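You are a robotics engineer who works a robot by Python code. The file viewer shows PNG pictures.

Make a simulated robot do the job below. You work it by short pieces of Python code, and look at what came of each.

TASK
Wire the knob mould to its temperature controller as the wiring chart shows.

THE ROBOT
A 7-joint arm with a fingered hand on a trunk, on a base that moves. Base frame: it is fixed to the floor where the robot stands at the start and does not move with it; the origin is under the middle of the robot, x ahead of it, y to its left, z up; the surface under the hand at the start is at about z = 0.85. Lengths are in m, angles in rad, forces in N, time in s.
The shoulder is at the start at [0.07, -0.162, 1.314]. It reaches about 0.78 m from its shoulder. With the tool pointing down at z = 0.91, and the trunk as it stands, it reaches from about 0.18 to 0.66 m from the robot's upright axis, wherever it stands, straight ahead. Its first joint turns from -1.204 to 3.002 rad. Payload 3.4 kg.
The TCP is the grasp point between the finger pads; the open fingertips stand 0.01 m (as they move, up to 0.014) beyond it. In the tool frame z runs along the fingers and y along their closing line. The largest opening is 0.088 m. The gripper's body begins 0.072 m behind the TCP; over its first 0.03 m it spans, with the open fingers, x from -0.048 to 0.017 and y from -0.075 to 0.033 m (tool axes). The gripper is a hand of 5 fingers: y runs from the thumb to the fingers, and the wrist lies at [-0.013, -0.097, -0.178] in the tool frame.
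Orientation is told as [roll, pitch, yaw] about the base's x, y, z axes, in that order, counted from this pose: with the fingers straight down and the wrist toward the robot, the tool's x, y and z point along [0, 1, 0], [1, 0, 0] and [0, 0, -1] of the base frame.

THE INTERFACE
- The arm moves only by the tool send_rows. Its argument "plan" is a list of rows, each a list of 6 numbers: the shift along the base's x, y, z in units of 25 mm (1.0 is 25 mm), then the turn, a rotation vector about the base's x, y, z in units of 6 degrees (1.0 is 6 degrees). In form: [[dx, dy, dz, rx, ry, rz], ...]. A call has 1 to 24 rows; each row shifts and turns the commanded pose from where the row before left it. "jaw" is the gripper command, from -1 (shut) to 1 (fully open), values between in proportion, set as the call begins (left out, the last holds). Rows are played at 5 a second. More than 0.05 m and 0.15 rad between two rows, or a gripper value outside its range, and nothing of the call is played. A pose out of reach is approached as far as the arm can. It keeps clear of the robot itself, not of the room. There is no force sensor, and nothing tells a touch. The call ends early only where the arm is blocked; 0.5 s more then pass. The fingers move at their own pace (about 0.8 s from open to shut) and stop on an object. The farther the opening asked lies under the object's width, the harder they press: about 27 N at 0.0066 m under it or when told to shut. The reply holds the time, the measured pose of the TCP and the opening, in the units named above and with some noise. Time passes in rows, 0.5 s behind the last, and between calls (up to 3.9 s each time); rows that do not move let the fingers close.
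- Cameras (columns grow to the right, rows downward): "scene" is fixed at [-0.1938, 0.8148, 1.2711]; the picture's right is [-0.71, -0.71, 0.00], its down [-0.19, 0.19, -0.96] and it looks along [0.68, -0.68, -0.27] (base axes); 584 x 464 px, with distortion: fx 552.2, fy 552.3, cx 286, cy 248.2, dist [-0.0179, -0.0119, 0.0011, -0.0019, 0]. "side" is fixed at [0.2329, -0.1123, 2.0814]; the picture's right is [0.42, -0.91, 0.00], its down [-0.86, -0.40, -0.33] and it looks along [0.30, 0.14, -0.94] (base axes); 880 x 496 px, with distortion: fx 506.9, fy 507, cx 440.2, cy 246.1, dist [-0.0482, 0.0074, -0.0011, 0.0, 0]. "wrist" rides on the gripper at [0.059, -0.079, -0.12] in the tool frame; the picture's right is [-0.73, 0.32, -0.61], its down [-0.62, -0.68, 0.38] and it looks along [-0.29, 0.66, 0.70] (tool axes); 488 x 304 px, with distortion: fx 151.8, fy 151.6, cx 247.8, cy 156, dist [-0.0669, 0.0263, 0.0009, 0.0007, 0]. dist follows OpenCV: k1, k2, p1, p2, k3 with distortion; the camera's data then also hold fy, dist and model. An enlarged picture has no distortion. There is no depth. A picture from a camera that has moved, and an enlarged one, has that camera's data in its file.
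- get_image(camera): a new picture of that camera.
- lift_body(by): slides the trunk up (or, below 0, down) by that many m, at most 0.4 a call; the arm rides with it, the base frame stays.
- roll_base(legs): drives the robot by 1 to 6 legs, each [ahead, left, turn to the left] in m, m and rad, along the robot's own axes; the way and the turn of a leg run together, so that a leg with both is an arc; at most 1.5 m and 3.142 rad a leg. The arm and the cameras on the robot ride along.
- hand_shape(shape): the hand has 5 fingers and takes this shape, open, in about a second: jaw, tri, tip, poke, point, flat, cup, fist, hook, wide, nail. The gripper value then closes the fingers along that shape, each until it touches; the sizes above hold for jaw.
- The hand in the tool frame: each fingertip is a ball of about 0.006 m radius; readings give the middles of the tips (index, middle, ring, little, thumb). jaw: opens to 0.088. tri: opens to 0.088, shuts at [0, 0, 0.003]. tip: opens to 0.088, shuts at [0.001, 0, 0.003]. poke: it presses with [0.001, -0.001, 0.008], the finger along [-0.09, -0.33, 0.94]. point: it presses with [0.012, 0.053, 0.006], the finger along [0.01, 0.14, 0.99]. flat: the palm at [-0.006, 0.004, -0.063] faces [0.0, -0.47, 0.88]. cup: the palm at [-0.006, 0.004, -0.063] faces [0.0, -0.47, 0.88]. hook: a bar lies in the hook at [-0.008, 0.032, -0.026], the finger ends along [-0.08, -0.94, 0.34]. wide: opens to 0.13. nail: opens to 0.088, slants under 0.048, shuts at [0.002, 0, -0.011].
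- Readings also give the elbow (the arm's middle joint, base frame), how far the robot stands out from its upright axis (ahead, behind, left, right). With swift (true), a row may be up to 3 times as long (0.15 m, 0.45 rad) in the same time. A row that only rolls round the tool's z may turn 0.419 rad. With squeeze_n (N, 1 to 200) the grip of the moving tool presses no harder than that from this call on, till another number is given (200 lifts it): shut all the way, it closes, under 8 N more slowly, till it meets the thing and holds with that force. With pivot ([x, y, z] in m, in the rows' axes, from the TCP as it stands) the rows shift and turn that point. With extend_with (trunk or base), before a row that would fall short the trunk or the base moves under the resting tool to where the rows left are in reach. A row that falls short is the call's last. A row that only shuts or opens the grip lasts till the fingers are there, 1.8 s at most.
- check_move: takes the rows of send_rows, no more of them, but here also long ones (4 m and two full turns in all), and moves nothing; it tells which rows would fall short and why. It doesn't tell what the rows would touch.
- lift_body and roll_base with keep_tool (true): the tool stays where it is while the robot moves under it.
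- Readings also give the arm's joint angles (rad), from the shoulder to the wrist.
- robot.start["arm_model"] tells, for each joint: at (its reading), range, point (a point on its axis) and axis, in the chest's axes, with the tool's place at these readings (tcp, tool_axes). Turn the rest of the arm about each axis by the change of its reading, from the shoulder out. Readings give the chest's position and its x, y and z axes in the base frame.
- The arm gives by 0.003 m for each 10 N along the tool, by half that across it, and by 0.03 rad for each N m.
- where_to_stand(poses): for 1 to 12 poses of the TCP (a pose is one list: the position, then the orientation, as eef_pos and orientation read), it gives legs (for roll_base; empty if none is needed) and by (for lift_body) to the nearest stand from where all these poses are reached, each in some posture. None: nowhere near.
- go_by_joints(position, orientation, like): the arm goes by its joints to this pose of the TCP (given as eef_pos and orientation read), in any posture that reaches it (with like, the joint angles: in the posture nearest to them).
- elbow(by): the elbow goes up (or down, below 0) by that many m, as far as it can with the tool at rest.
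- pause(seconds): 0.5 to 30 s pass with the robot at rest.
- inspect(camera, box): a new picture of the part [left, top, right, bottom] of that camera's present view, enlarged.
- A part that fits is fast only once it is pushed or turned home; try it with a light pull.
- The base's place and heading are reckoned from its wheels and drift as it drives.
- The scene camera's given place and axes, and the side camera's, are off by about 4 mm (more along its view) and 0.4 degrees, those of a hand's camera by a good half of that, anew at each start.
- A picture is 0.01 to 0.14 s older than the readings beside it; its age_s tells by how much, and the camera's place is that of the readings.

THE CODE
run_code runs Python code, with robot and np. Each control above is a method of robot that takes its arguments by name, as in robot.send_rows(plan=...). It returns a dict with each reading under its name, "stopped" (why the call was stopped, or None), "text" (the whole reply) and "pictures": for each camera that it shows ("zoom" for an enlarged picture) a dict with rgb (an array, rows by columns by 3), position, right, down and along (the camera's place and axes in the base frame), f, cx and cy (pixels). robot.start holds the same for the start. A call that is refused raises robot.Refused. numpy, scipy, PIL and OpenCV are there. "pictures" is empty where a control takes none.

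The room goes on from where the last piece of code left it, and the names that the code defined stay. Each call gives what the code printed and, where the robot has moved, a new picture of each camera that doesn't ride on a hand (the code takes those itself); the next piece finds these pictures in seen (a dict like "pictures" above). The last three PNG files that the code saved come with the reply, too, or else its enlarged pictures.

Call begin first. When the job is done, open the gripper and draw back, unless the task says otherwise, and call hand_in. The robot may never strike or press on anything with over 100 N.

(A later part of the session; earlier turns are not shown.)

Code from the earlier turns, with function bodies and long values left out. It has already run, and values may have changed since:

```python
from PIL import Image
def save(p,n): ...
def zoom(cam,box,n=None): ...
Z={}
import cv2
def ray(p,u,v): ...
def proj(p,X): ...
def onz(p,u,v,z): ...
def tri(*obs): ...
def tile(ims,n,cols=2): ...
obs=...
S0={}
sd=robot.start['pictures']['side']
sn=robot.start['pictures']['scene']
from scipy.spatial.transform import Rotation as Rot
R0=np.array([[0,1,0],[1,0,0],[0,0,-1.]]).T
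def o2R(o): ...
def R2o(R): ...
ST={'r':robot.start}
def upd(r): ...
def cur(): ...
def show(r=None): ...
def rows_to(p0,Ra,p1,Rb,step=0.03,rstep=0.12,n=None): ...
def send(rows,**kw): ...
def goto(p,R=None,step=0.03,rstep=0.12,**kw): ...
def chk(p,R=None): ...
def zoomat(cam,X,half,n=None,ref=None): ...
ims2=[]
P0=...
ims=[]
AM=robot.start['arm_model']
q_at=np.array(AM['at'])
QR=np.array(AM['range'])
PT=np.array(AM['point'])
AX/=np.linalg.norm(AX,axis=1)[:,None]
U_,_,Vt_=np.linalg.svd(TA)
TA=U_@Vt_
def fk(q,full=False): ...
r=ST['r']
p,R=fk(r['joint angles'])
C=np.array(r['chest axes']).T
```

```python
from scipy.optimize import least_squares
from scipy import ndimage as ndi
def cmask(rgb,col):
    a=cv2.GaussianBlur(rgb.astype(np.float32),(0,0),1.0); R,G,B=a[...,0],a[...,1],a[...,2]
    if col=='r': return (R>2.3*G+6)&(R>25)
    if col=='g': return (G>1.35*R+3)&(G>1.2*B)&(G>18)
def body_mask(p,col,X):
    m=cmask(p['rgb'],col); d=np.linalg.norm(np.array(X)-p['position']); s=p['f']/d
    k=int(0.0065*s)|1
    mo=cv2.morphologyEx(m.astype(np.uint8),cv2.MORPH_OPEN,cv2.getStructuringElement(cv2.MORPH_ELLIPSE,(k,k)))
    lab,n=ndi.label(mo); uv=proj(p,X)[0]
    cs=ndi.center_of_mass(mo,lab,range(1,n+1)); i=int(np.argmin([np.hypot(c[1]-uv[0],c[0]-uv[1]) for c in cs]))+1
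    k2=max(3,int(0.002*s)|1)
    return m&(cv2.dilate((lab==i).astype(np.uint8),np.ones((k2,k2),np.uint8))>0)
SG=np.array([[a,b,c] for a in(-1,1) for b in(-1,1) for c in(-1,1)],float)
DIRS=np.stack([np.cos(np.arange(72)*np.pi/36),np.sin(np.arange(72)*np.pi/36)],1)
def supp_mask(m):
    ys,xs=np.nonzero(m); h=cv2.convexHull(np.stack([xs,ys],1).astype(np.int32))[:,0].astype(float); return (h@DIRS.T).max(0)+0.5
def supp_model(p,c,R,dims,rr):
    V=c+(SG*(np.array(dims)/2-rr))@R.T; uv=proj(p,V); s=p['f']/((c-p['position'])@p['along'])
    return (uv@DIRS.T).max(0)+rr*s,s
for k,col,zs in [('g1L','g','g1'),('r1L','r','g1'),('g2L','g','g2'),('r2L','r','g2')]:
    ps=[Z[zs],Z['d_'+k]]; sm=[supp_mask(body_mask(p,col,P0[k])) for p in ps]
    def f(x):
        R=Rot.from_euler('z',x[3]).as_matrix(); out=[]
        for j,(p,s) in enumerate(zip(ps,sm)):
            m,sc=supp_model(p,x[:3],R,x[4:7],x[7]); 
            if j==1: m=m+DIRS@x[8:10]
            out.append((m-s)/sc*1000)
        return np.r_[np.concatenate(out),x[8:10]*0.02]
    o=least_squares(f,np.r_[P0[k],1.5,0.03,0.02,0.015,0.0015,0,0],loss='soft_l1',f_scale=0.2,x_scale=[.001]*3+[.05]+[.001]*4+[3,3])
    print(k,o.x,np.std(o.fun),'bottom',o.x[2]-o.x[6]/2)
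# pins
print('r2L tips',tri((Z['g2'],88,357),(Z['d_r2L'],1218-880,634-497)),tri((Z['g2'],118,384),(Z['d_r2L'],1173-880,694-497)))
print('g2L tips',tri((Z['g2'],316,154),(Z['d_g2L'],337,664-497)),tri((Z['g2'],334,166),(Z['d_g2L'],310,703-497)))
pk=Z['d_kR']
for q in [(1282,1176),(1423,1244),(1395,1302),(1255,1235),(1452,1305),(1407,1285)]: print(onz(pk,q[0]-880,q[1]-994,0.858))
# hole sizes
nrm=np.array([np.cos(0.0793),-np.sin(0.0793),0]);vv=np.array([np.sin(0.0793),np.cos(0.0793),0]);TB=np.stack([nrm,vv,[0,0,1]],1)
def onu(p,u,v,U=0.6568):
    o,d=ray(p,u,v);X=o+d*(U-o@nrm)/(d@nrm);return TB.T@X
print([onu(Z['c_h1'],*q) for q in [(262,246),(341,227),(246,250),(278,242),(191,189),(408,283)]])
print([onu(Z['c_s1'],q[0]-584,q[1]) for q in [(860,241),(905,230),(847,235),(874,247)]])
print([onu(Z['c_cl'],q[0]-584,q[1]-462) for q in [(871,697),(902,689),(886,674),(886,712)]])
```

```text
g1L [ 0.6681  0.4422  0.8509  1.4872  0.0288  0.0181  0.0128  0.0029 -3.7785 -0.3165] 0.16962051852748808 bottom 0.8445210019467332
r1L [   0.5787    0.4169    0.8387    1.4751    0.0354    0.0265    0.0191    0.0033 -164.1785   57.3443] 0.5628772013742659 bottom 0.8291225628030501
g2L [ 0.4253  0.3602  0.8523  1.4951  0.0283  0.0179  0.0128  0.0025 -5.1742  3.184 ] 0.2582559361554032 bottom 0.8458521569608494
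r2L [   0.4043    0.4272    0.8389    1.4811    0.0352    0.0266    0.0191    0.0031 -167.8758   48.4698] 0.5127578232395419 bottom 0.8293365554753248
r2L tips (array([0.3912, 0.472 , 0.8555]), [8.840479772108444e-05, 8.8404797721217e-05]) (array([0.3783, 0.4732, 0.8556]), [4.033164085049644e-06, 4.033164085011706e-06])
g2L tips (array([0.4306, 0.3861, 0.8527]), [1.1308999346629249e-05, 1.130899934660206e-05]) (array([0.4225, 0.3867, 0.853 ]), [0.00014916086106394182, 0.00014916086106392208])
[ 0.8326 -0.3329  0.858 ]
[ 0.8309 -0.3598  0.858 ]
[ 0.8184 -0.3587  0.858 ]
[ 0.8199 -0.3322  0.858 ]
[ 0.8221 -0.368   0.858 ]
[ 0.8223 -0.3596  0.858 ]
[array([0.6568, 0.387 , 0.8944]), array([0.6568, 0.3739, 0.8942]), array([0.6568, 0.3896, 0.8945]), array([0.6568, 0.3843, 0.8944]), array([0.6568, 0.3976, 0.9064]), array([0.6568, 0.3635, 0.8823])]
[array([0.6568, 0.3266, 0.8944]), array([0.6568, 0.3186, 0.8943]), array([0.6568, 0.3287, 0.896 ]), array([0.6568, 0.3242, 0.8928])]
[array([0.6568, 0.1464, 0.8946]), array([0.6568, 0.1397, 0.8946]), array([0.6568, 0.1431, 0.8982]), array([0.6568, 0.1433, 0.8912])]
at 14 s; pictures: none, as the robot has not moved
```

```python
ez=np.array([0,0,1.]);PSI=-0.0793;U0=0.6568;ZT=0.846
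def RA(psi,th,fam=1):
    a=np.array([np.cos(psi),np.sin(psi),0]);z=-np.cos(th)*ez+np.sin(th)*a;x=fam*(np.cos(th)*a+np.sin(th)*ez)
    return np.stack([x,np.cross(z,x),z],1)
def _rot(a,t):
    c,s=np.cos(t),np.sin(t);K=np.array([[0,-a[2],a[1]],[a[2],0,-a[0]],[-a[1],a[0],0]]);return np.eye(3)+s*K+(1-c)*K@K
TCP0=np.array(AM['tcp'])
def fk(q,full=False):
    R=np.eye(3);t=np.zeros(3);pts=[];axs=[]
    for i in range(7):
        pts.append(R@PT[i]+t);axs.append(R@AX[i])
        Ri=_rot(AX[i],q[i]-q_at[i]);t=t+R@(PT[i]-Ri@PT[i]);R=R@Ri
    p=R@TCP0+t
    return (p,R@TA,np.array(pts),np.array(axs)) if full else (p,R@TA)
def lg(R):
    v=np.array([R[2,1]-R[1,2],R[0,2]-R[2,0],R[1,0]-R[0,1]])/2;s=np.linalg.norm(v);c=(np.trace(R)-1)/2
    return v*(np.arctan2(s,c)/s) if s>1e-9 else v
QM=QR.mean(1);QH=(QR[:,1]-QR[:,0])/2
def ik(p,R,q0,it=60,null=0.1):
    q=np.array(q0,float)
    for k in range(it):
        pc,Rc,pts,axs=fk(q,True);e=np.r_[p-pc,0.3*lg(R@Rc.T)]
        J=np.vstack([np.cross(axs,pc-pts).T,0.3*axs.T])
        Ji=J.T@np.linalg.inv(J@J.T+1e-4*np.eye(6));dq=Ji@e
        if k<it-6:
            g=np.exp(-(q-QR[:,0])/0.2)-np.exp(-(QR[:,1]-q)/0.2); g=g/(np.linalg.norm(g)+0.05)
            dq+=null*(np.eye(7)-Ji@J)@g
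        m=np.abs(dq).max()
        if m>0.4:dq*=0.4/m
        q=np.clip(q+dq,QR[:,0],QR[:,1])
    pc,Rc=fk(q);return q,np.linalg.norm(np.r_[p-pc,0.3*lg(R@Rc.T)])
def marg(q): return np.minimum(q-QR[:,0],QR[:,1]-q).min()
def tochest(p,R,b):
    C=_rot(ez,b[2]);return C.T@(np.array(p)-[b[0],b[1],b[3]]),C.T@R
SEEDS=[np.array(s) for s in ([0.6,0.5,0,1.3,0,0,0],[0.6,0.5,0,1.3,1.5,0,0],[0.6,0.5,0,1.3,-1.5,0,0],[0.3,1.2,0.3,1.5,-1.5,0.8,-2],[0.3,1.2,0.3,1.5,1.5,-0.8,2],[1,0.8,-0.8,1.3,0,0.5,-2],[1,0.8,-0.8,1.3,0,-0.5,2])]
def best(p,R,b,seeds=SEEDS):
    pc,Rc=tochest(p,R,b);o=[]
    for s in seeds:
        q,e=ik(pc,Rc,s,40)
        if e<0.002:o.append((marg(q),q))
    o.sort(key=lambda a:-a[0]);return o
import time;t0=time.time()
for b in [(0,0,0,1.31),(0,0,0,1.2),(0.02,0.25,0,1.25),(0,0.15,0.5,1.25)]:
    print(b)
    for nm,p,R in [('h1',S0['h1']-0.017*nrm,RA(PSI,0.3)),('cl',S0['cl']-0.017*nrm,RA(PSI,0.2)),('bs',S0['bs']-0.017*nrm,RA(PSI,0.2)),('sw',S0['sw']-0.017*nrm,RA(PSI,0.2)),('g1L',P0['g1L'],RA(1.49,0.2)),('r2L',P0['r2L'],RA(1.49,0.3)),('g1R B',P0['g1R'],RA(-1.65,0,-1)),('r2R A',[0.315,-0.29,0.856],RA(-1.65,0.3)),('putB',[0.5,-0.2,0.856],RA(0,0,-1)),('reA',[0.5,-0.2,0.856],RA(0,0.2))]:
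        o=best(p,R,b);print('  ',nm,[(round(m,2),np.round(q,1).tolist()) for m,q in o[:1]],len(o))
print(time.time()-t0)
```

```text
(0, 0, 0, 1.31)
   h1 [] 0
   cl [] 0
   bs [] 0
   sw [] 0
   g1L [] 0
   r2L [] 0
   g1R B [(np.float64(0.8), [1.0, 0.6, -1.6, 0.8, 1.0, -0.4, 0.7])] 6
   r2R A [(np.float64(0.13), [1.3, 0.7, -2.3, 1.5, 1.8, -1.3, -2.3])] 5
   putB [(np.float64(0.52), [1.2, 0.6, -1.9, 0.9, -0.6, 0.9, 1.3])] 5
   reA [(np.float64(0.13), [1.4, 0.3, -2.3, 1.4, -2.1, 1.3, -0.1])] 4
(0, 0, 0, 1.2)
   h1 [] 0
   cl [] 0
   bs [] 0
   sw [(np.float64(0.08), [1.6, 0.2, -2.3, 0.9, -1.7, 1.3, -0.6])] 5
   g1L [] 0
   r2L [] 0
   g1R B [(np.float64(0.74), [1.2, 0.9, -1.6, 1.2, 1.0, -0.7, 0.8])] 7
   r2R A [(np.float64(0.06), [1.7, -0.3, 2.5, 1.8, 0.6, 0.9, -0.5])] 5
   putB [(np.float64(0.5), [1.5, 0.8, -2.1, 1.3, -0.7, 0.9, 1.5])] 5
   reA [(np.float64(0.08), [1.7, 0.4, -2.4, 1.7, -1.9, 1.3, -0.1])] 2
(0.02, 0.25, 0, 1.25)
   h1 [] 0
   cl [(np.float64(0.07), [1.4, 0.0, -2.3, 0.6, -1.7, 1.3, -0.7])] 3
   bs [(np.float64(0.22), [1.0, -0.2, 0.9, 0.8, -1.4, -1.1, 1.4])] 5
   sw [(np.float64(0.42), [1.1, 0.2, 1.2, 0.5, -1.5, -0.9, 1.4])] 7
   g1L [] 0
   r2L [(np.float64(0.11), [-0.0, -0.3, -0.8, 1.7, -0.5, -1.3, 1.0])] 5
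   g1R B [] 0
   r2R A [(np.float64(0.37), [1.3, 0.3, 2.1, 1.1, 0.8, 1.0, -0.9])] 2
   putB [] 0
   reA [(np.float64(0.28), [1.4, 1.0, -2.1, 1.4, -2.3, 1.1, -0.6])] 7
(0, 0.15, 0.5, 1.25)
   h1 [] 0
   cl [(np.float64(0.22), [1.5, -0.2, 2.2, 1.0, 0.4, 0.9, -1.1])] 6
   bs [(np.float64(0.39), [1.5, 0.0, 2.2, 1.2, 0.7, 0.5, -1.6])] 4
   sw [(np.float64(0.66), [1.2, 0.3, 1.9, 1.1, -1.7, -0.7, 1.0])] 6
   g1L [] 0
   r2L [(np.float64(0.07), [0.1, -0.3, -0.5, 1.6, -0.6, -1.3, 1.2])] 4
   g1R B [(np.float64(0.65), [-0.0, 1.2, -0.0, 0.7, 1.6, -0.6, -0.4])] 4
   r2R A [(np.float64(0.37), [-0.5, 1.7, -0.7, 1.5, -1.2, 1.0, 0.4])] 5
   putB [(np.float64(0.18), [0.6, 1.4, -1.6, 0.8, -0.3, 1.2, 0.9])] 4
   reA [(np.float64(0.43), [1.1, 0.0, 1.9, 1.7, -0.9, -0.7, 0.2])] 7
3.338625907897949
at 14 s; pictures: none, as the robot has not moved
```

```python
def T2B(u,v,z): return TB@np.array([u,v,z])
def elb(q,b):
    pts=fk(q,True)[2]; return _rot(ez,b[2])@pts[3]+[b[0],b[1],b[3]]
SE2=[np.array(s) for s in ([1.3,0.1,1.9,1.1,-1.7,-0.7,1.0],[1.5,0.0,2.2,1.2,0.7,0.5,-1.6],[1.4,0.8,-2.1,1.4,-2.3,1.1,-0.6],[0.5,0.5,0,1.3,-0.5,-0.7,1],[0.3,1.2,0.3,1.5,-1.5,0.8,-1],[1.2,0.9,-1.6,1.2,1.0,-0.7,0.8])]
def score(p,R,b,seeds=SE2,zmin=1.0):
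    o=[(m,q) for m,q in best(p,R,b,seeds) if elb(q,b)[2]>zmin]
    return o[0] if o else (-1,None)
poses=[('h1',S0['h1']-0.017*nrm,RA(PSI,0.3)),('cl',S0['cl']-0.017*nrm,RA(PSI,0.2)),('bs',S0['bs']-0.017*nrm,RA(PSI,0.2)),('sw',S0['sw']-0.017*nrm,RA(PSI,0.2)),('g1L',P0['g1L'],RA(1.49,0.2)),('r2L',P0['r2L'],RA(1.49,0.3)),('g1RB',P0['g1R'],RA(-1.65,0,-1)),('g1RA',P0['g1R'],RA(-1.65,0.2)),('r2RA',[0.315,-0.29,0.856],RA(-1.65,0.3)),('reA',[0.5,-0.2,0.856],RA(0,0.2))]
print([p[0] for p in poses]);t0=time.time()
for v in [0,0.2,0.4]:
  for h in [0.4,0.9,1.4]:
    for z in [1.15,1.27]:
        xy=T2B(0,v,0);b=(xy[0],xy[1],h,z)
        print(v,h,z,np.round([score(p,R,b)[0] for _,p,R in poses],2))
print(time.time()-t0)
```

```text
['h1', 'cl', 'bs', 'sw', 'g1L', 'r2L', 'g1RB', 'g1RA', 'r2RA', 'reA']
0 0.4 1.15 [-1.   -1.    0.04  0.23 -1.   -1.    0.74 -1.    0.37  0.16]
0 0.4 1.27 [-1.   -1.    0.12  0.28 -1.   -1.    1.01 -1.    0.35  0.09]
0 0.9 1.15 [-1.    0.35  0.5   0.7  -1.    0.2   0.63 -1.    0.42  0.33]
0 0.9 1.27 [-1.    0.35  0.51  0.62 -1.    0.23  0.53 -1.    0.7   0.46]
0 1.4 1.15 [-1.    0.55  0.68  0.75  0.7   0.06  0.31 -1.    0.63  0.44]
0 1.4 1.27 [-1.    0.49  0.48  0.34 -1.    0.16  0.61 -1.    0.7   0.58]
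0.2 0.4 1.15 [-1.    0.08  0.35  0.63  0.5   0.18  0.7  -1.    0.51  0.52]
0.2 0.4 1.27 [-1.    0.14  0.39  0.67 -1.    0.11 -1.   -1.    0.38  0.48]
0.2 0.9 1.15 [ 0.29  0.56  0.69  0.66  0.41  0.01 -1.   -1.    0.61  0.63]
0.2 0.9 1.27 [ 0.32  0.53  0.6   0.74  0.54 -1.   -1.   -1.    0.04  0.4 ]
0.2 1.4 1.15 [ 0.55  0.7   0.75  0.78  0.6  -1.   -1.   -1.    0.28  0.79]
0.2 1.4 1.27 [ 0.5   0.59  0.68  0.17  0.69  0.02 -1.   -1.   -1.    0.68]
0.4 0.4 1.15 [ 0.    0.42  0.69 -1.    0.5  -1.   -1.   -1.   -1.    0.71]
0.4 0.4 1.27 [ 0.09  0.45  0.7  -1.    0.6  -1.   -1.   -1.   -1.    0.84]
0.4 0.9 1.15 [ 0.45  0.7   0.7  -1.    0.48 -1.   -1.   -1.   -1.    0.79]
0.4 0.9 1.27 [ 0.47  0.59  0.64 -1.    0.67  0.11 -1.   -1.   -1.   -1.  ]
0.4 1.4 1.15 [ 0.68  0.81 -1.   -1.    0.59 -1.   -1.   -1.   -1.   -1.  ]
0.4 1.4 1.27 [ 0.49  0.74 -1.   -1.    0.45  0.09 -1.   -1.   -1.   -1.  ]
17.96592426300049
at 14 s; pictures: none, as the robot has not moved
```

```python
def base():
    r=ST['r'];c=r['chest position'];C=np.array(r['chest axes']);return (c[0],c[1],np.arctan2(C[0][1],C[0][0]),c[2])
def go(p,R=None,step=0.03,rstep=0.12,check=True,**kw):
    p0,Ra=cur();R=Ra if R is None else R
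    if check:
        t=chk(p,R)
        if 'fall short' in t.split('\n')[0] and not t.startswith('no'): raise RuntimeError(t)
    return send(rows_to(p0,Ra,p,R,step,rstep),**kw)
def gj(p,R,like=None):
    kw=dict(position=list(map(float,p)),orientation=list(map(float,R2o(R))))
    if like is not None: kw['like']=list(map(float,like))
    r=upd(robot.go_by_joints(**kw))
    if r['stopped']: print('STOPPED',r['stopped'])
    return r
upd(robot.hand_shape(shape='tri'))
p=[0.5,-0.25,1.08];R=o2R([0,0,0])
for m,q in best(p,R,base()): print(round(m,2),np.round(q,2),elb(q,base()))
r=gj(p,R,[1.0,0.6,-1.6,1.4,1.0,-0.4,0.7]);print(r['text'])
print(chk([0.5,-0.2,1.0]))
pw=robot.get_image(camera='wrist')['pictures']['wrist'];save(pw,'a.png')
z=zoomat('wrist',S0['th'],40,'b.png',ref=pw);print({k:v for k,v in z.items() if k!='rgb'},z['rgb'].shape,proj(z,S0['th']))
```

```text
0.42 [ 1.58  1.18 -1.79  2.02 -2.23  1.   -2.07] [ 0.2129 -0.4357  1.3106]
0.4 [ 1.52  1.19 -1.72  2.02  0.91 -1.02  1.05] [ 0.2117 -0.4362  1.3043]
0.24 [ 1.08  1.16 -1.17  2.02 -2.26  1.17 -2.23] [ 0.2041 -0.4339  1.2561]
0.23 [ 1.04  1.16 -1.13  2.02  0.88 -1.18  0.9 ] [ 0.2036 -0.4332  1.252 ]
0.17 [ 0.89  1.12 -0.94  2.02  0.86 -1.25  0.84] [ 0.2015 -0.4288  1.2319]
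0.16 [ 0.89  1.12 -0.93  2.02  0.86 -1.25  0.84] [ 0.2015 -0.4287  1.2313]
0.15 [ 0.87  1.11 -0.9   2.02  0.85 -1.26  0.83] [ 0.2012 -0.4277  1.2278]
t: 19.6
eef_pos: [0.4999, -0.2505, 1.0803]
orientation: [0.0, 0.0, 0.004]
width: 0.081
shape: tri
fingertips: [[0.0067, 0.0482, 0.0037], [-0.0072, 0.05, 0.0032], [-0.0204, -0.0061, -0.0462], [-0.03, -0.0069, -0.0512], [-0.0001, -0.0497, 0.0014]]
joint angles: [1.189, 1.175, -1.292, 2.037, 0.894, -1.155, 0.948]
elbow: [0.2103, -0.4361, 1.2632]
trunk travel left (down, up): [-0.8, 0.14]
robot x, y, heading: [0.0025, 0.0026, -0.005]
stands out: [0.564, 0.261, 0.261, 0.507]
chest position: [-0.0003, -0.003, 1.3092]
chest axes: [[1.0, 0.0, -0.0005], [0.0, 1.0, 0.002], [0.0005, -0.002, 1.0]]
every row is in reach
fingertips at the last pose, as now bent (base frame): [[0.548, -0.193, 0.997], [0.55, -0.207, 0.997], [0.494, -0.221, 1.046], [0.493, -0.23, 1.052], [0.45, -0.2, 0.999]]
{'position': array([ 0.421 , -0.191 ,  1.2001]), 'right': array([ 0.3228, -0.7274,  0.6056]), 'down': array([-0.6814, -0.6227, -0.3847]), 'along': array([ 0.6569, -0.2884, -0.6967]), 'f': 865.4, 'cx': 721.9, 'cy': 556.4, 'age_s': 0.053} (308, 488, 3) [[249.067  156.8956]]
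at 20 s; pictures: scene, side, a.png, b.png
```

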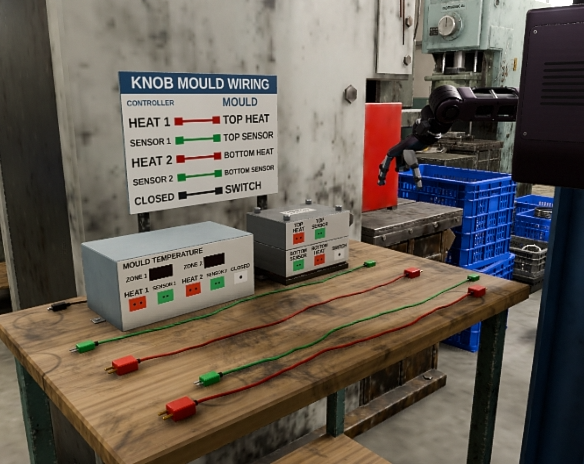

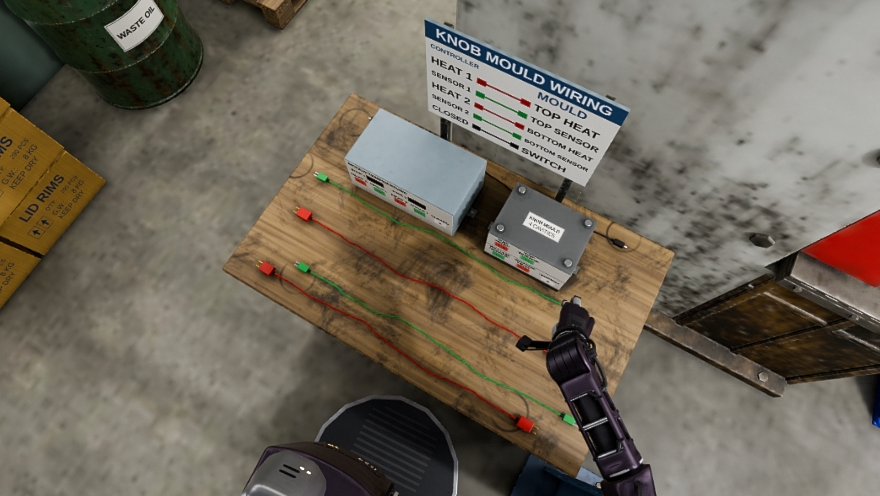

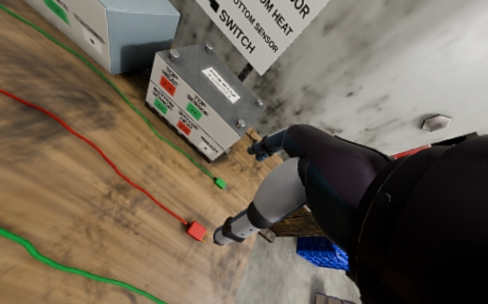

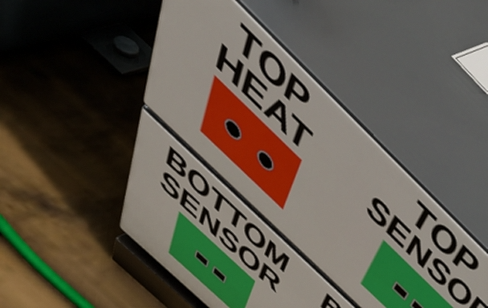

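```python
COL=dict(h1='r',s1='g',h2='r',s2='g',th='r',ts='g',bs='g',bh='r')
def rectify(p,X,ax1,ax2,hw,hh,res=0.0002):
    a=np.arange(-hw,hw+1e-9,res);b=np.arange(-hh,hh+1e-9,res);A,B=np.meshgrid(a,b)
    P=X+A[...,None]*ax1+B[...,None]*ax2;D=P-p['position']
    w=D@p['along'];mx=(p['cx']+p['f']*(D@p['right'])/w).astype(np.float32);my=(p['cy']+p['f']*(D@p['down'])/w).astype(np.float32)
    return cv2.remap(np.ascontiguousarray(p['rgb']),mx,my,cv2.INTER_LINEAR),P
def plate(p,X,col,v=None):
    v=vv if v is None else v
    im,P=rectify(p,X,-v,-ez,0.04,0.035)
    a=cv2.GaussianBlur(im.astype(np.float32),(0,0),1);R,G,B=a[...,0],a[...,1],a[...,2]
    s=(R-G) if col=='r' else (G-R)
    ok=(R>2*G) if col=='r' else (G>1.4*R)
    if ok.sum()<3000:return None
    m=ndi.binary_fill_holes((s>0.55*np.median(s[ok])));m=ndi.binary_opening(m,np.ones((31,31)))
    lab,n=ndi.label(m)
    if n==0:return None
    ar=ndi.sum(m,lab,range(1,n+1));i=np.argmax(ar)+1;A=ar[i-1]*0.04
    if not 720<A<920:return None
    c=P[lab==i].mean(0);return proj(p,c)[0],A
def wristpic():
    return robot.get_image(camera='wrist')['pictures']['wrist']
def visible(p,X,mg=15):
    D=np.array(X)-p['position']
    if D@p['along']<0.45*np.linalg.norm(D):return False
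    u,v=proj(p,X)[0];H,W=p['rgb'].shape[:2];return mg<u<W-mg and mg<v<H-mg
def camR(p): return np.stack([p['right'],p['down'],p['along']],1)
MT=[];OBS=[]
def collect(S=None,store=None):
    S=S or S0;store=OBS if store is None else store
    r=upd(robot.get_image(camera='wrist'));pw=r['pictures']['wrist'];got=[]
    if 'eef_pos' in r:
        p,R=cur();MT.append((R.T@(pw['position']-p),R.T@camR(pw)))
    for k,c in COL.items():
        if not visible(pw,S[k]):continue
        d=np.linalg.norm(S[k]-pw['position'])
        z=zoomat('wrist',S[k],int(max(40,0.07*152/d)),ref=pw);o=plate(z,S[k],c)
        if o is not None:
            store.append((k,{a:b for a,b in z.items() if a!='rgb'},o[0]));got.append((k,int(o[1])))
    print(got);return pw
collect()
for p,o in [([0.53,-0.2,1.0],[0,0,0]),([0.5,-0.12,0.96],[0,0,0.5]),([0.5,-0.05,0.98],[0,0,1.0]),([0.52,0.0,1.0],[0,-0.3,0.6]),([0.55,-0.1,0.95],[0,-0.3,0.2]),([0.55,-0.2,0.95],[0,0,-0.5])]:
    try: go(p,o2R(o));show();collect()
    except RuntimeError as e: print(e)
print(len(MT),MT[:2])
```

```text
[('th', 830), ('ts', 816), ('bs', 805), ('bh', 835)]
t 24.0 pos [ 0.5288 -0.1988  0.9972] ori [ 0.001  0.001 -0.006] w 0.081 q [ 1.05  0.94 -1.34  1.86  0.66 -1.1   1.07] base [0.0025, 0.0026, -0.005] chestz 1.3092  
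[('th', 836), ('ts', 831), ('bs', 814), ('bh', 835)]
t 26.1 pos [ 0.4997 -0.1191  0.9608] ori [-0.001  0.002  0.502] w 0.081 q [ 1.04  0.86 -1.46  1.86  0.74 -0.85  0.7 ] base [0.0025, 0.0026, -0.005] chestz 1.3097  
[('s1', 790), ('h2', 816), ('s2', 798)]
t 28.8 pos [ 0.5004 -0.0503  0.9818] ori [ 0.    -0.002  1.003] w 0.081 q [ 1.22  0.72 -1.59  1.72  1.23 -0.72  0.06] base [0.0025, 0.0026, -0.005] chestz 1.308  
[('h1', 806), ('s1', 780), ('h2', 814), ('s2', 800), ('ts', 832), ('bh', 840)]
t 31.3 pos [ 0.5217 -0.001   1.0007] ori [ 0.  -0.3  0.6] w 0.081 q [ 0.92  0.64 -1.32  1.88  0.39 -0.83  0.84] base [0.0025, 0.0026, -0.005] chestz 1.308  
[('h1', 825), ('s1', 801), ('h2', 826), ('s2', 814), ('ts', 838), ('bh', 852)]
t 33.7 pos [ 0.5518 -0.0995  0.9488] ori [ 0.001 -0.305  0.198] w 0.081 q [ 0.73  0.7  -1.19  1.78  0.11 -0.9   1.11] base [0.0025, 0.0026, -0.005] chestz 1.3092  
[('h2', 820), ('s2', 818), ('bs', 833)]
t 36.6 pos [ 0.5485 -0.2023  0.9484] ori [-0.001  0.008 -0.499] w 0.081 q [ 0.84  0.71 -1.12  1.66  0.4  -1.41  1.39] base [0.0025, 0.0026, -0.005] chestz 1.3091  
[('th', 845), ('ts', 843), ('bs', 832), ('bh', 858)]
0 []
at 37 s; pictures: scene, side, 112_zoom.png, 113_zoom.png, 114_zoom.png
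```

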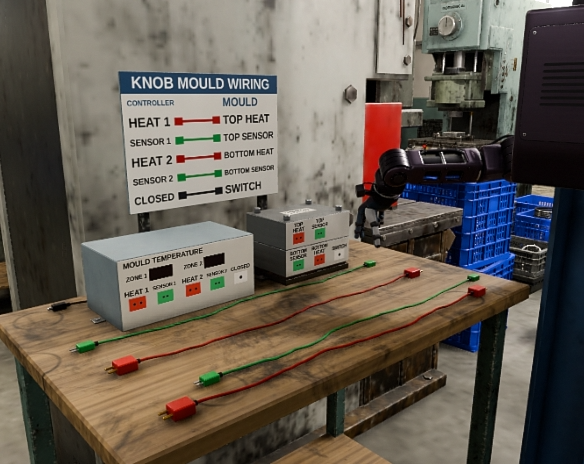

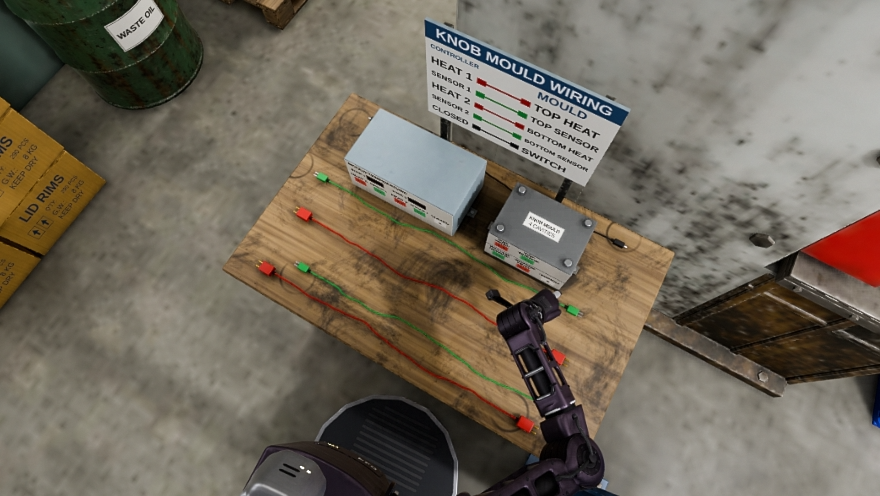

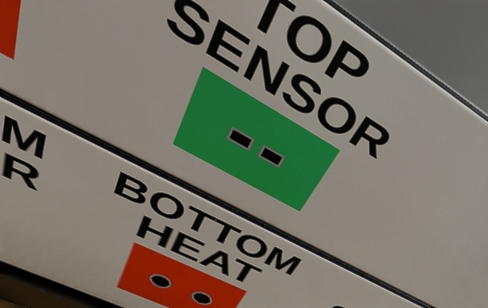

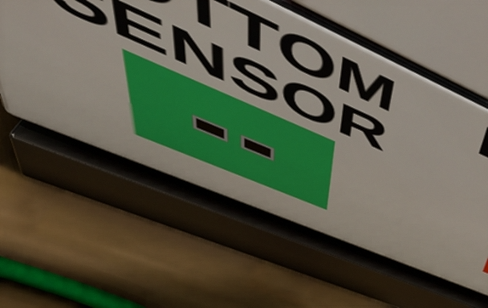

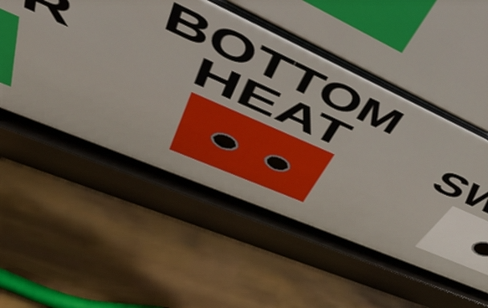

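```python
def corr(p,c):
    q=dict(p);Rc=camR(p);q['position']=np.array(p['position'])+Rc@c[:3];Rn=Rc@Rot.from_rotvec(c[3:]).as_matrix()
    q['right'],q['down'],q['along']=Rn.T;return q
KS=list(S0)
FO=[]
for k,(a,b) in obs.items():
    for cam,o in (('scene',a),('side',b)):
        uv=np.array(o[1:],float)
        if k in COL:
            pl=plate(o[0],S0[k],COL[k])
            if pl is not None: print(k,cam,uv,pl[0],int(pl[1]));uv=pl[0]
        FO.append((k,cam,o[0],uv))
TIE=[((Z['g2'],88,357),(Z['d_r2L'],338,137)),((Z['g2'],118,384),(Z['d_r2L'],293,197)),((Z['g2'],316,154),(Z['d_g2L'],337,167)),((Z['g2'],334,166),(Z['d_g2L'],310,206)),((Z['g1'],64,167),(Z['d_g1L'],358,177)),((Z['g1'],75,178),(Z['d_g1L'],334,211)),((Z['g1'],294,293),(Z['d_r1L'],326,147)),((Z['g1'],316,313),(Z['d_r1L'],284,205))]
def socks(x):
    psi,U,zc,zt,zb=x[:5];T=_rot(ez,psi);vs=x[5:13]
    V=dict(h1=(vs[0],zc),s1=(vs[1],zc),h2=(vs[2],zc),s2=(vs[3],zc),cl=(vs[4],zc),th=(vs[5],zt),ts=(vs[6],zt),bs=(vs[5],zb),bh=(vs[6],zb),sw=(vs[7],zb))
    return {k:T@np.array([U,*v]) for k,v in V.items()}
def f(x,parts=False):
    S=socks(x);cw,cs,cd=x[13:19],x[19:25],x[25:31];a=[];b=[];c=[]
    for k,p,uv in OBS:
        q=corr(p,cw);a+=list((proj(q,S[k])[0]-uv)/p['f']*np.linalg.norm(S[k]-p['position'])/0.0006)
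    for k,cam,p,uv in FO:
        q=corr(p,cs if cam=='scene' else cd);b+=list((proj(q,S[k])[0]-uv)/p['f']*np.linalg.norm(S[k]-p['position'])/0.0002)
    zs=[]
    for i,(A,B) in enumerate(TIE):
        X,e=tri((corr(A[0],cs),*A[1:]),(corr(B[0],cd),*B[1:]));c.append(e[0]/0.0003);zs.append(X[2]-(0.009 if i in(0,1,6,7) else 0.006))
    c+=list((np.array(zs)-np.mean(zs))/0.0005)
    pr=np.r_[cw/([.002]*3+[.004]*3),cs/([.003,.003,.006]+[.005]*3),cd/([.003,.003,.006]+[.005]*3)]
    if parts:return np.array(a)*.6,np.array(b)*.2,np.array(c),zs
    return np.r_[a,b,c,pr]
x0=np.r_[PSI,U0,0.8942,0.952,0.8873,[(TB.T@S0[k])[1] for k in ['h1','s1','h2','s2','cl','th','ts','sw']],np.zeros(18)]
o=least_squares(f,x0,x_scale=0.001,loss='soft_l1');XC=o.x
print(XC[:13]);print(XC[13:19],XC[19:25],XC[25:]);a,b,c,zs=f(XC,True);print(a.std(),b.std(),c,np.array(zs));print(np.round(a,1))
S1=socks(XC)
for k in S1:print(k,S1[k],S1[k]-S0[k])
save(seen['scene'],'a.png')
```

```text
h1 scene [301.5 236.5] [300.4932 236.451 ] 825
h1 side [180.5 155. ] [179.5469 154.1186] 811
s1 scene [298.5 235.5] [297.9508 235.5128] 811
s1 side [291.5 214. ] [290.8094 212.7107] 780
h2 scene [294.  234.5] [293.3321 234.1591] 822
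h2 side [411.5 277. ] [411.0029 276.0145] 812
s2 scene [296.  231.5] [295.475 231.622] 810
s2 side [525.5 337. ] [525.0224 336.0307] 785
th scene [300. 232.] [299.3215 231.289 ] 822
th side [198.5 152.5] [198.0424 151.0762] 818
ts scene [291.5 236.5] [289.9633 236.3486] 810
ts side [382. 248.] [381.8306 247.2976] 806
bs scene [299.  231.5] [298.1639 231.2882] 810
bs side [177.5 213.5] [177.3416 212.6858] 800
bh scene [299.5 237.5] [298.2754 237.0881] 820
bh side [352. 305.] [351.603 304.659] 815
[-0.0796  0.6558  0.8956  0.954   0.8888  0.3829  0.3246  0.2624  0.2044  0.1441 -0.0221 -0.0903 -0.1588]
[-0.0021  0.0001  0.0028 -0.0006 -0.002  -0.0037] [ 0.0001  0.0015 -0.0084  0.0019  0.0006  0.0024] [ 0.0005  0.0002 -0.0017  0.0007 -0.0016 -0.0011]
0.5407483759140314 0.05828904004155471 [ 0.4298  0.0744  0.4099  0.0971  0.3588  0.4225  0.2796  0.1893 -0.2497 -0.2447  0.707   1.3115  0.1664 -0.2794 -0.6538 -0.7573] [0.8457 0.8457 0.8462 0.8465 0.8459 0.8457 0.8455 0.8455]
[ 0.2  0.2  0.2  0.2  0.3  0.4  0.5 -0.1 -0.8 -0.  -0.7 -0.  -0.9 -0.  -0.5 -0.2 -0.4  1.1 -0.3 -0.5 -0.2 -0.2  0.2  0.1  0.2  0.6  0.   0.7  0.1  0.7 -0.8
  0.3 -0.4  0.1  0.7 -0.1  0.3 -0.   0.8  0.3  0.6  0.3  0.3 -0.5  0.5 -0.5 -2.  -1.6 -0.6 -0.7  0.2 -0.5  0.3  0.2 -0.  -0.1  0.2 -0.   0.1 -0.2]
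h1 [0.6841 0.3296 0.8956] [-0.0006  0.0025  0.0013]
s1 [0.6795 0.2715 0.8956] [-0.0006  0.0022  0.0014]
h2 [0.6745 0.2095 0.8956] [-0.0008  0.0019  0.0014]
s2 [0.6699 0.1516 0.8956] [-0.0008  0.0017  0.0014]
cl [0.6651 0.0915 0.8956] [-0.0008  0.0013  0.0012]
th [ 0.6519 -0.0742  0.954 ] [-0.0011  0.0012  0.002 ]
ts [ 0.6465 -0.1422  0.954 ] [-0.0013  0.001   0.0019]
bs [ 0.6519 -0.0742  0.8888] [-0.001   0.0012  0.0015]
bh [ 0.6465 -0.1422  0.8888] [-0.0012  0.0011  0.0015]
sw [ 0.6411 -0.2104  0.8888] [-0.0013  0.0008  0.0016]
at 37 s; pictures: a.png
```

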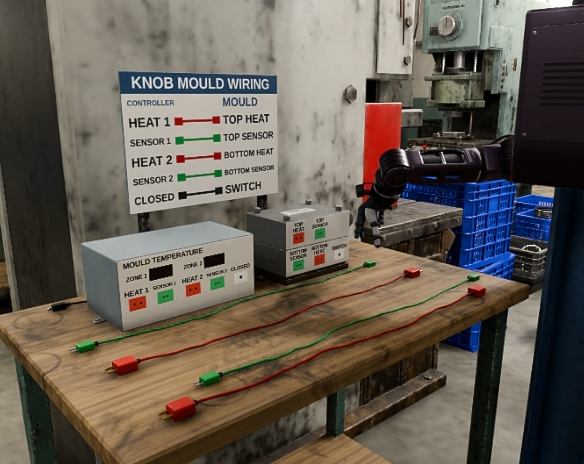

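```python
CC=dict(wrist=XC[13:19].copy(),scene=XC[19:25].copy(),side=XC[25:31].copy())
PSI=XC[0];U0=XC[1];TB=_rot(ez,PSI);nrm=TB[:,0];vv=TB[:,1];S=dict(S1);ZT=0.8462
DR={'R':np.eye(3),'t':np.zeros(3)}   # reported frame -> world
def cur():
    r=ST['r'];return DR['R']@np.array(r['eef_pos'],float)+DR['t'],DR['R']@o2R(r['orientation'])
def rows_to(p0,Ra,p1,Rb,step=0.03,rstep=0.12,n=None):
    d=DR['R'].T@(np.array(p1)-p0); rv=DR['R'].T@Rot.from_matrix(Rb@Ra.T).as_rotvec()
    n=n or max(1,int(np.ceil(max(np.linalg.norm(d)/step,np.linalg.norm(rv)/rstep))))
    return [list(map(float,np.r_[d/n/0.025,rv/n/np.radians(6)]))]*n
def gj(p,R,like=None):
    kw=dict(position=list(map(float,DR['R'].T@(np.array(p)-DR['t']))),orientation=list(map(float,R2o(DR['R'].T@R))))
    if like is not None: kw['like']=list(map(float,like))
    r=upd(robot.go_by_joints(**kw))
    if r['stopped']: print('STOPPED',r['stopped'])
    return r
def base():
    r=ST['r'];c=DR['R']@np.array(r['chest position'])+DR['t'];x=DR['R']@np.array(r['chest axes'][0]);return (c[0],c[1],np.arctan2(x[1],x[0]),c[2])
def fix(p,cam):
    q=corr(p,CC[cam]);q['cam']=cam
    if cam=='wrist':
        q['position']=DR['R']@q['position']+DR['t']
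        for k in('right','down','along'):q[k]=DR['R']@q[k]
    return q
REF={c:fix(robot.start['pictures'][c],c) for c in('scene','side')}
def wpic():
    REF['wrist']=fix(robot.get_image(camera='wrist')['pictures']['wrist'],'wrist');return REF['wrist']
def look(cam,X,half,n=None,new=True):
    if cam=='wrist' and new:wpic()
    return fix(zoomat(cam,X,half,n,ref=REF[cam]),cam)
def show(r=None):
    r=r or ST['r'];p,R=cur()
    print('t',r['t'],'uvz',TB.T@p,'ori',R2o(R),'w',r['width'],'q',np.round(r['joint angles'],2).tolist(),'STOP' if r['stopped'] else '',r['stopped'] or '')
PL=dict(r=dict(d=(0.0345,0.026,0.0185),rr=0.0027,py=0.0065,pl=0.014,pw=(0.0036,0.0036)),g=dict(d=(0.0283,0.018,0.0124),rr=0.0025,py=0.004,pl=0.012,pw=(0.003,0.0014)),k=dict(d=(0.028,0.014,0.0124),rr=0.0025,py=0.0,pl=0.010,pw=(0.0046,0.0046)))
def cmask(rgb,col):
    a=cv2.GaussianBlur(rgb.astype(np.float32),(0,0),1.0); R,G,B=a[...,0],a[...,1],a[...,2]
    if col=='r': return (R>2.3*G+6)&(R>25)
    if col=='g': return (G>1.35*R+3)&(G>1.2*B)&(G>18)
    if col=='k': return (R<B*1.35+4)&(G<70)
def draw(p,c,R,col,im=None,clr=(255,255,0)):
    im=np.ascontiguousarray(p['rgb']).copy() if im is None else im;m=PL[col];d=np.array(m['d'])
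    s=p['f']/((c-p['position'])@p['along']);uv=proj(p,c+(SG*(d/2-m['rr']))@R.T)
    pts=(uv[:,None,:]+DIRS[None]*m['rr']*s).reshape(-1,2)
    cv2.polylines(im,[np.round(cv2.convexHull(pts.astype(np.float32))*16).astype(np.int32)],True,clr,1,cv2.LINE_AA,4)
    for sy in({-1,1} if m['py'] else {0}):
        V=np.array([d[0]/2+m['pl']/2,sy*m['py'],0])+SG*[m['pl']/2,m['pw'][0]/2,m['pw'][1]/2]
        if col!='g':
            th=np.arange(12)*np.pi/6;V=np.array([[d[0]/2+x,sy*m['py']+k*m['pw'][0]/2*np.cos(t),k*m['pw'][0]/2*np.sin(t)] for x,k in((0,1),(m['pl']-.001,1),(m['pl'],.5)) for t in th])
        cv2.polylines(im,[np.round(cv2.convexHull(proj(p,c+V@R.T).astype(np.float32))*16).astype(np.int32)],True,(0,255,255),1,cv2.LINE_AA,4)
    return im
def on_table(ps,col,X,psi):
    m=PL[col];z=ZT+m['d'][2]/2;X=np.r_[X[0],X[1],z];sm=[supp_mask(body_mask(p,col,X)) for p in ps]
    def f(x):
        out=[]
        for p,s in zip(ps,sm):
            a,sc=supp_model(p,np.r_[x[:2],z],_rot(ez,x[2]),m['d'],m['rr']);out.append((a-s)/sc*1000)
        return np.concatenate(out)
    o=least_squares(f,np.r_[X[:2],psi],loss='soft_l1',f_scale=0.2,x_scale=[.001,.001,.05])
    c=np.r_[o.x[:2],z];print('plug uvz',TB.T@c,'psi',round(o.x[2],3),'rms',round(o.fun.std(),2));return c,o.x[2]
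go([0.53,-0.28,0.97],o2R([0,0,-0.1]))
pd=look('side',P0['g1R'],30);c,psi=on_table([pd],'g',P0['g1R'],-1.65)
pw=look('wrist',c,40);c2,psi2=on_table([pw],'g',c,psi)
ps=look('scene',c,30)
tile([draw(p,c,_rot(ez,psi),'g') for p in(pd,pw,ps)],'a.png',2)
```

```text
plug uvz [ 0.6302 -0.2318  0.8524] psi -1.546 rms 4.97
plug uvz [ 0.6301 -0.2471  0.8524] psi -1.641 rms 0.23
at 41 s; pictures: scene, side, a.png
```

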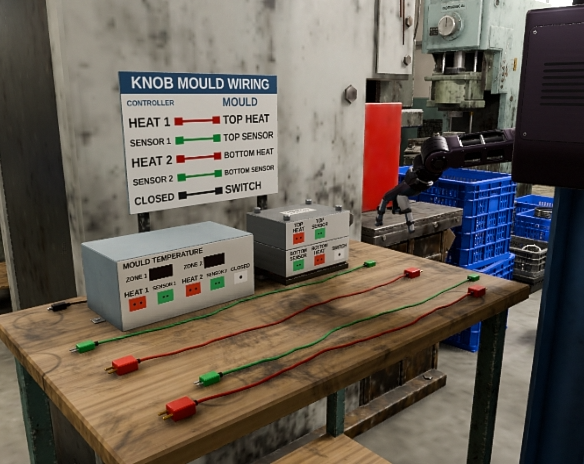

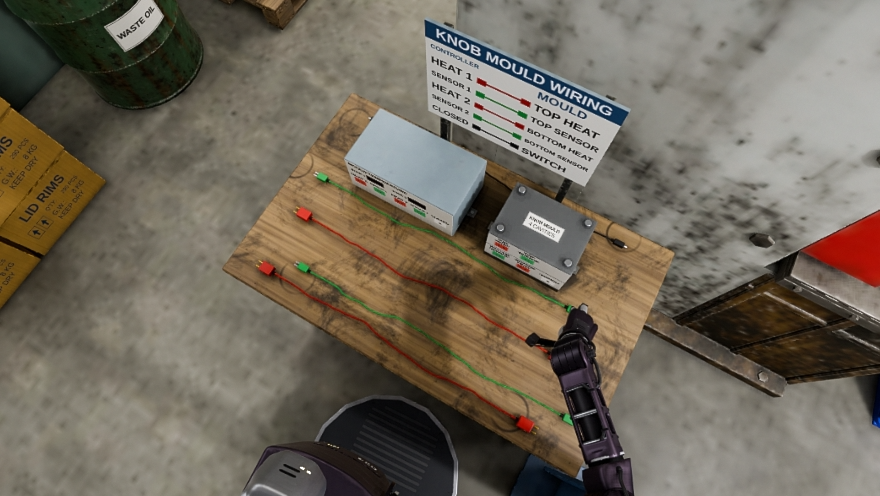

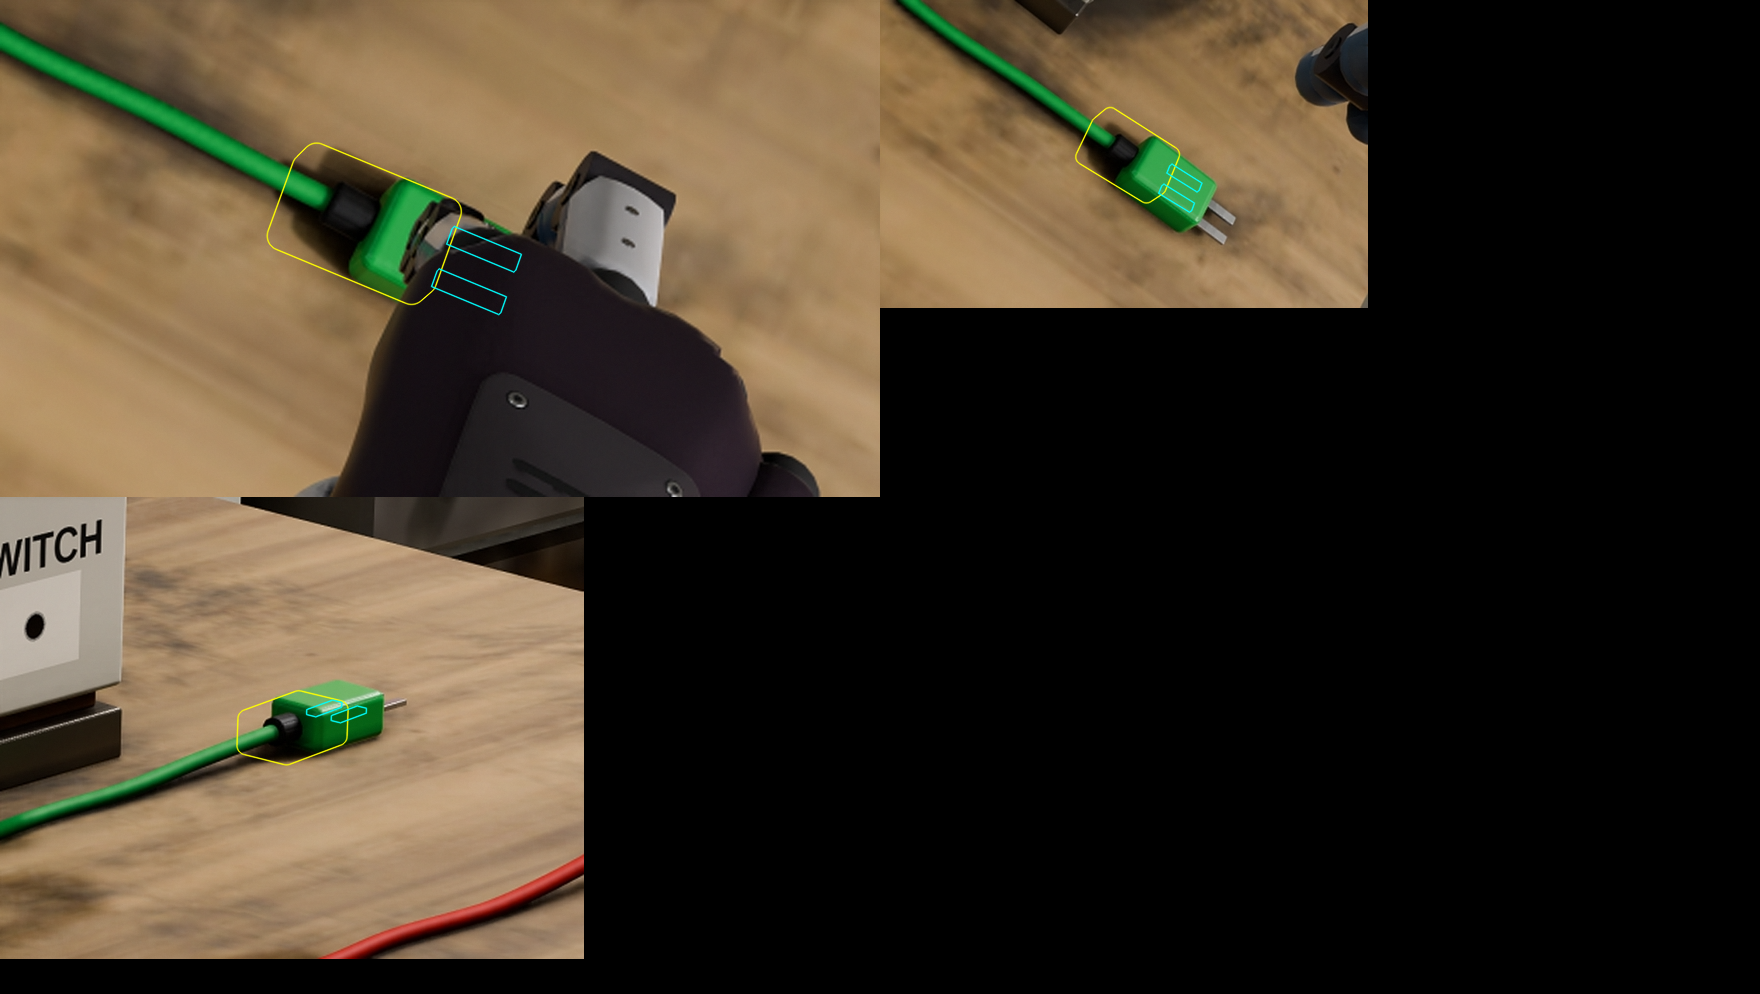

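```python
def hrow(ims,n,h=360):
    o=[cv2.resize(np.ascontiguousarray(i),(int(i.shape[1]*h/i.shape[0]),h),interpolation=cv2.INTER_AREA if i.shape[0]>h else cv2.INTER_CUBIC) for i in ims]
    Image.fromarray(np.hstack(o)).save(n)
def tips(p,im):
    c,R=cur()
    for t in np.array(ST['r']['fingertips'])[[0,1,4]]:
        X=c+R@t;uv=proj(p,X)[0];s=p['f']/((X-p['position'])@p['along'])
        cv2.circle(im,(int(uv[0]*16),int(uv[1]*16)),int(0.006*s*16),(255,0,255),1,cv2.LINE_AA,4)
    return im
c,psi=c2,psi2
R=RA(psi,0,-1)
go(np.r_[c[:2],0.91],R,jaw=-0.15);show()
go(np.r_[c[:2],ZT+0.014],R,step=0.01);show();print(ST['r']['fingertips'],TB.T@c)
pw=look('wrist',c,48);ps=look('scene',c+[0,0,.01],30)
hrow([tips(p,draw(p,c,_rot(ez,psi),'g')) for p in(pw,ps)],'a.png',462)
```

```text
t 44.1 uvz [ 0.6304 -0.2438  0.9123] ori [-0.004 -0.001 -0.071] w 0.0365 q [0.9, 0.76, -1.16, 1.16, 0.79, -0.75, 0.62]  
t 45.7 uvz [ 0.6296 -0.2493  0.8597] ori [-0.004 -0.001 -0.073] w 0.0371 q [0.85, 0.66, -1.17, 0.94, 0.81, -0.6, 0.54]  
[[0.0074, 0.024, 0.0044], [-0.0075, 0.0248, 0.0024], [-0.0204, -0.0061, -0.0462], [-0.03, -0.0069, -0.0512], [-0.0004, -0.026, 0.0031]] [ 0.6301 -0.2471  0.8524]
at 46 s; pictures: scene, side, a.png
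```

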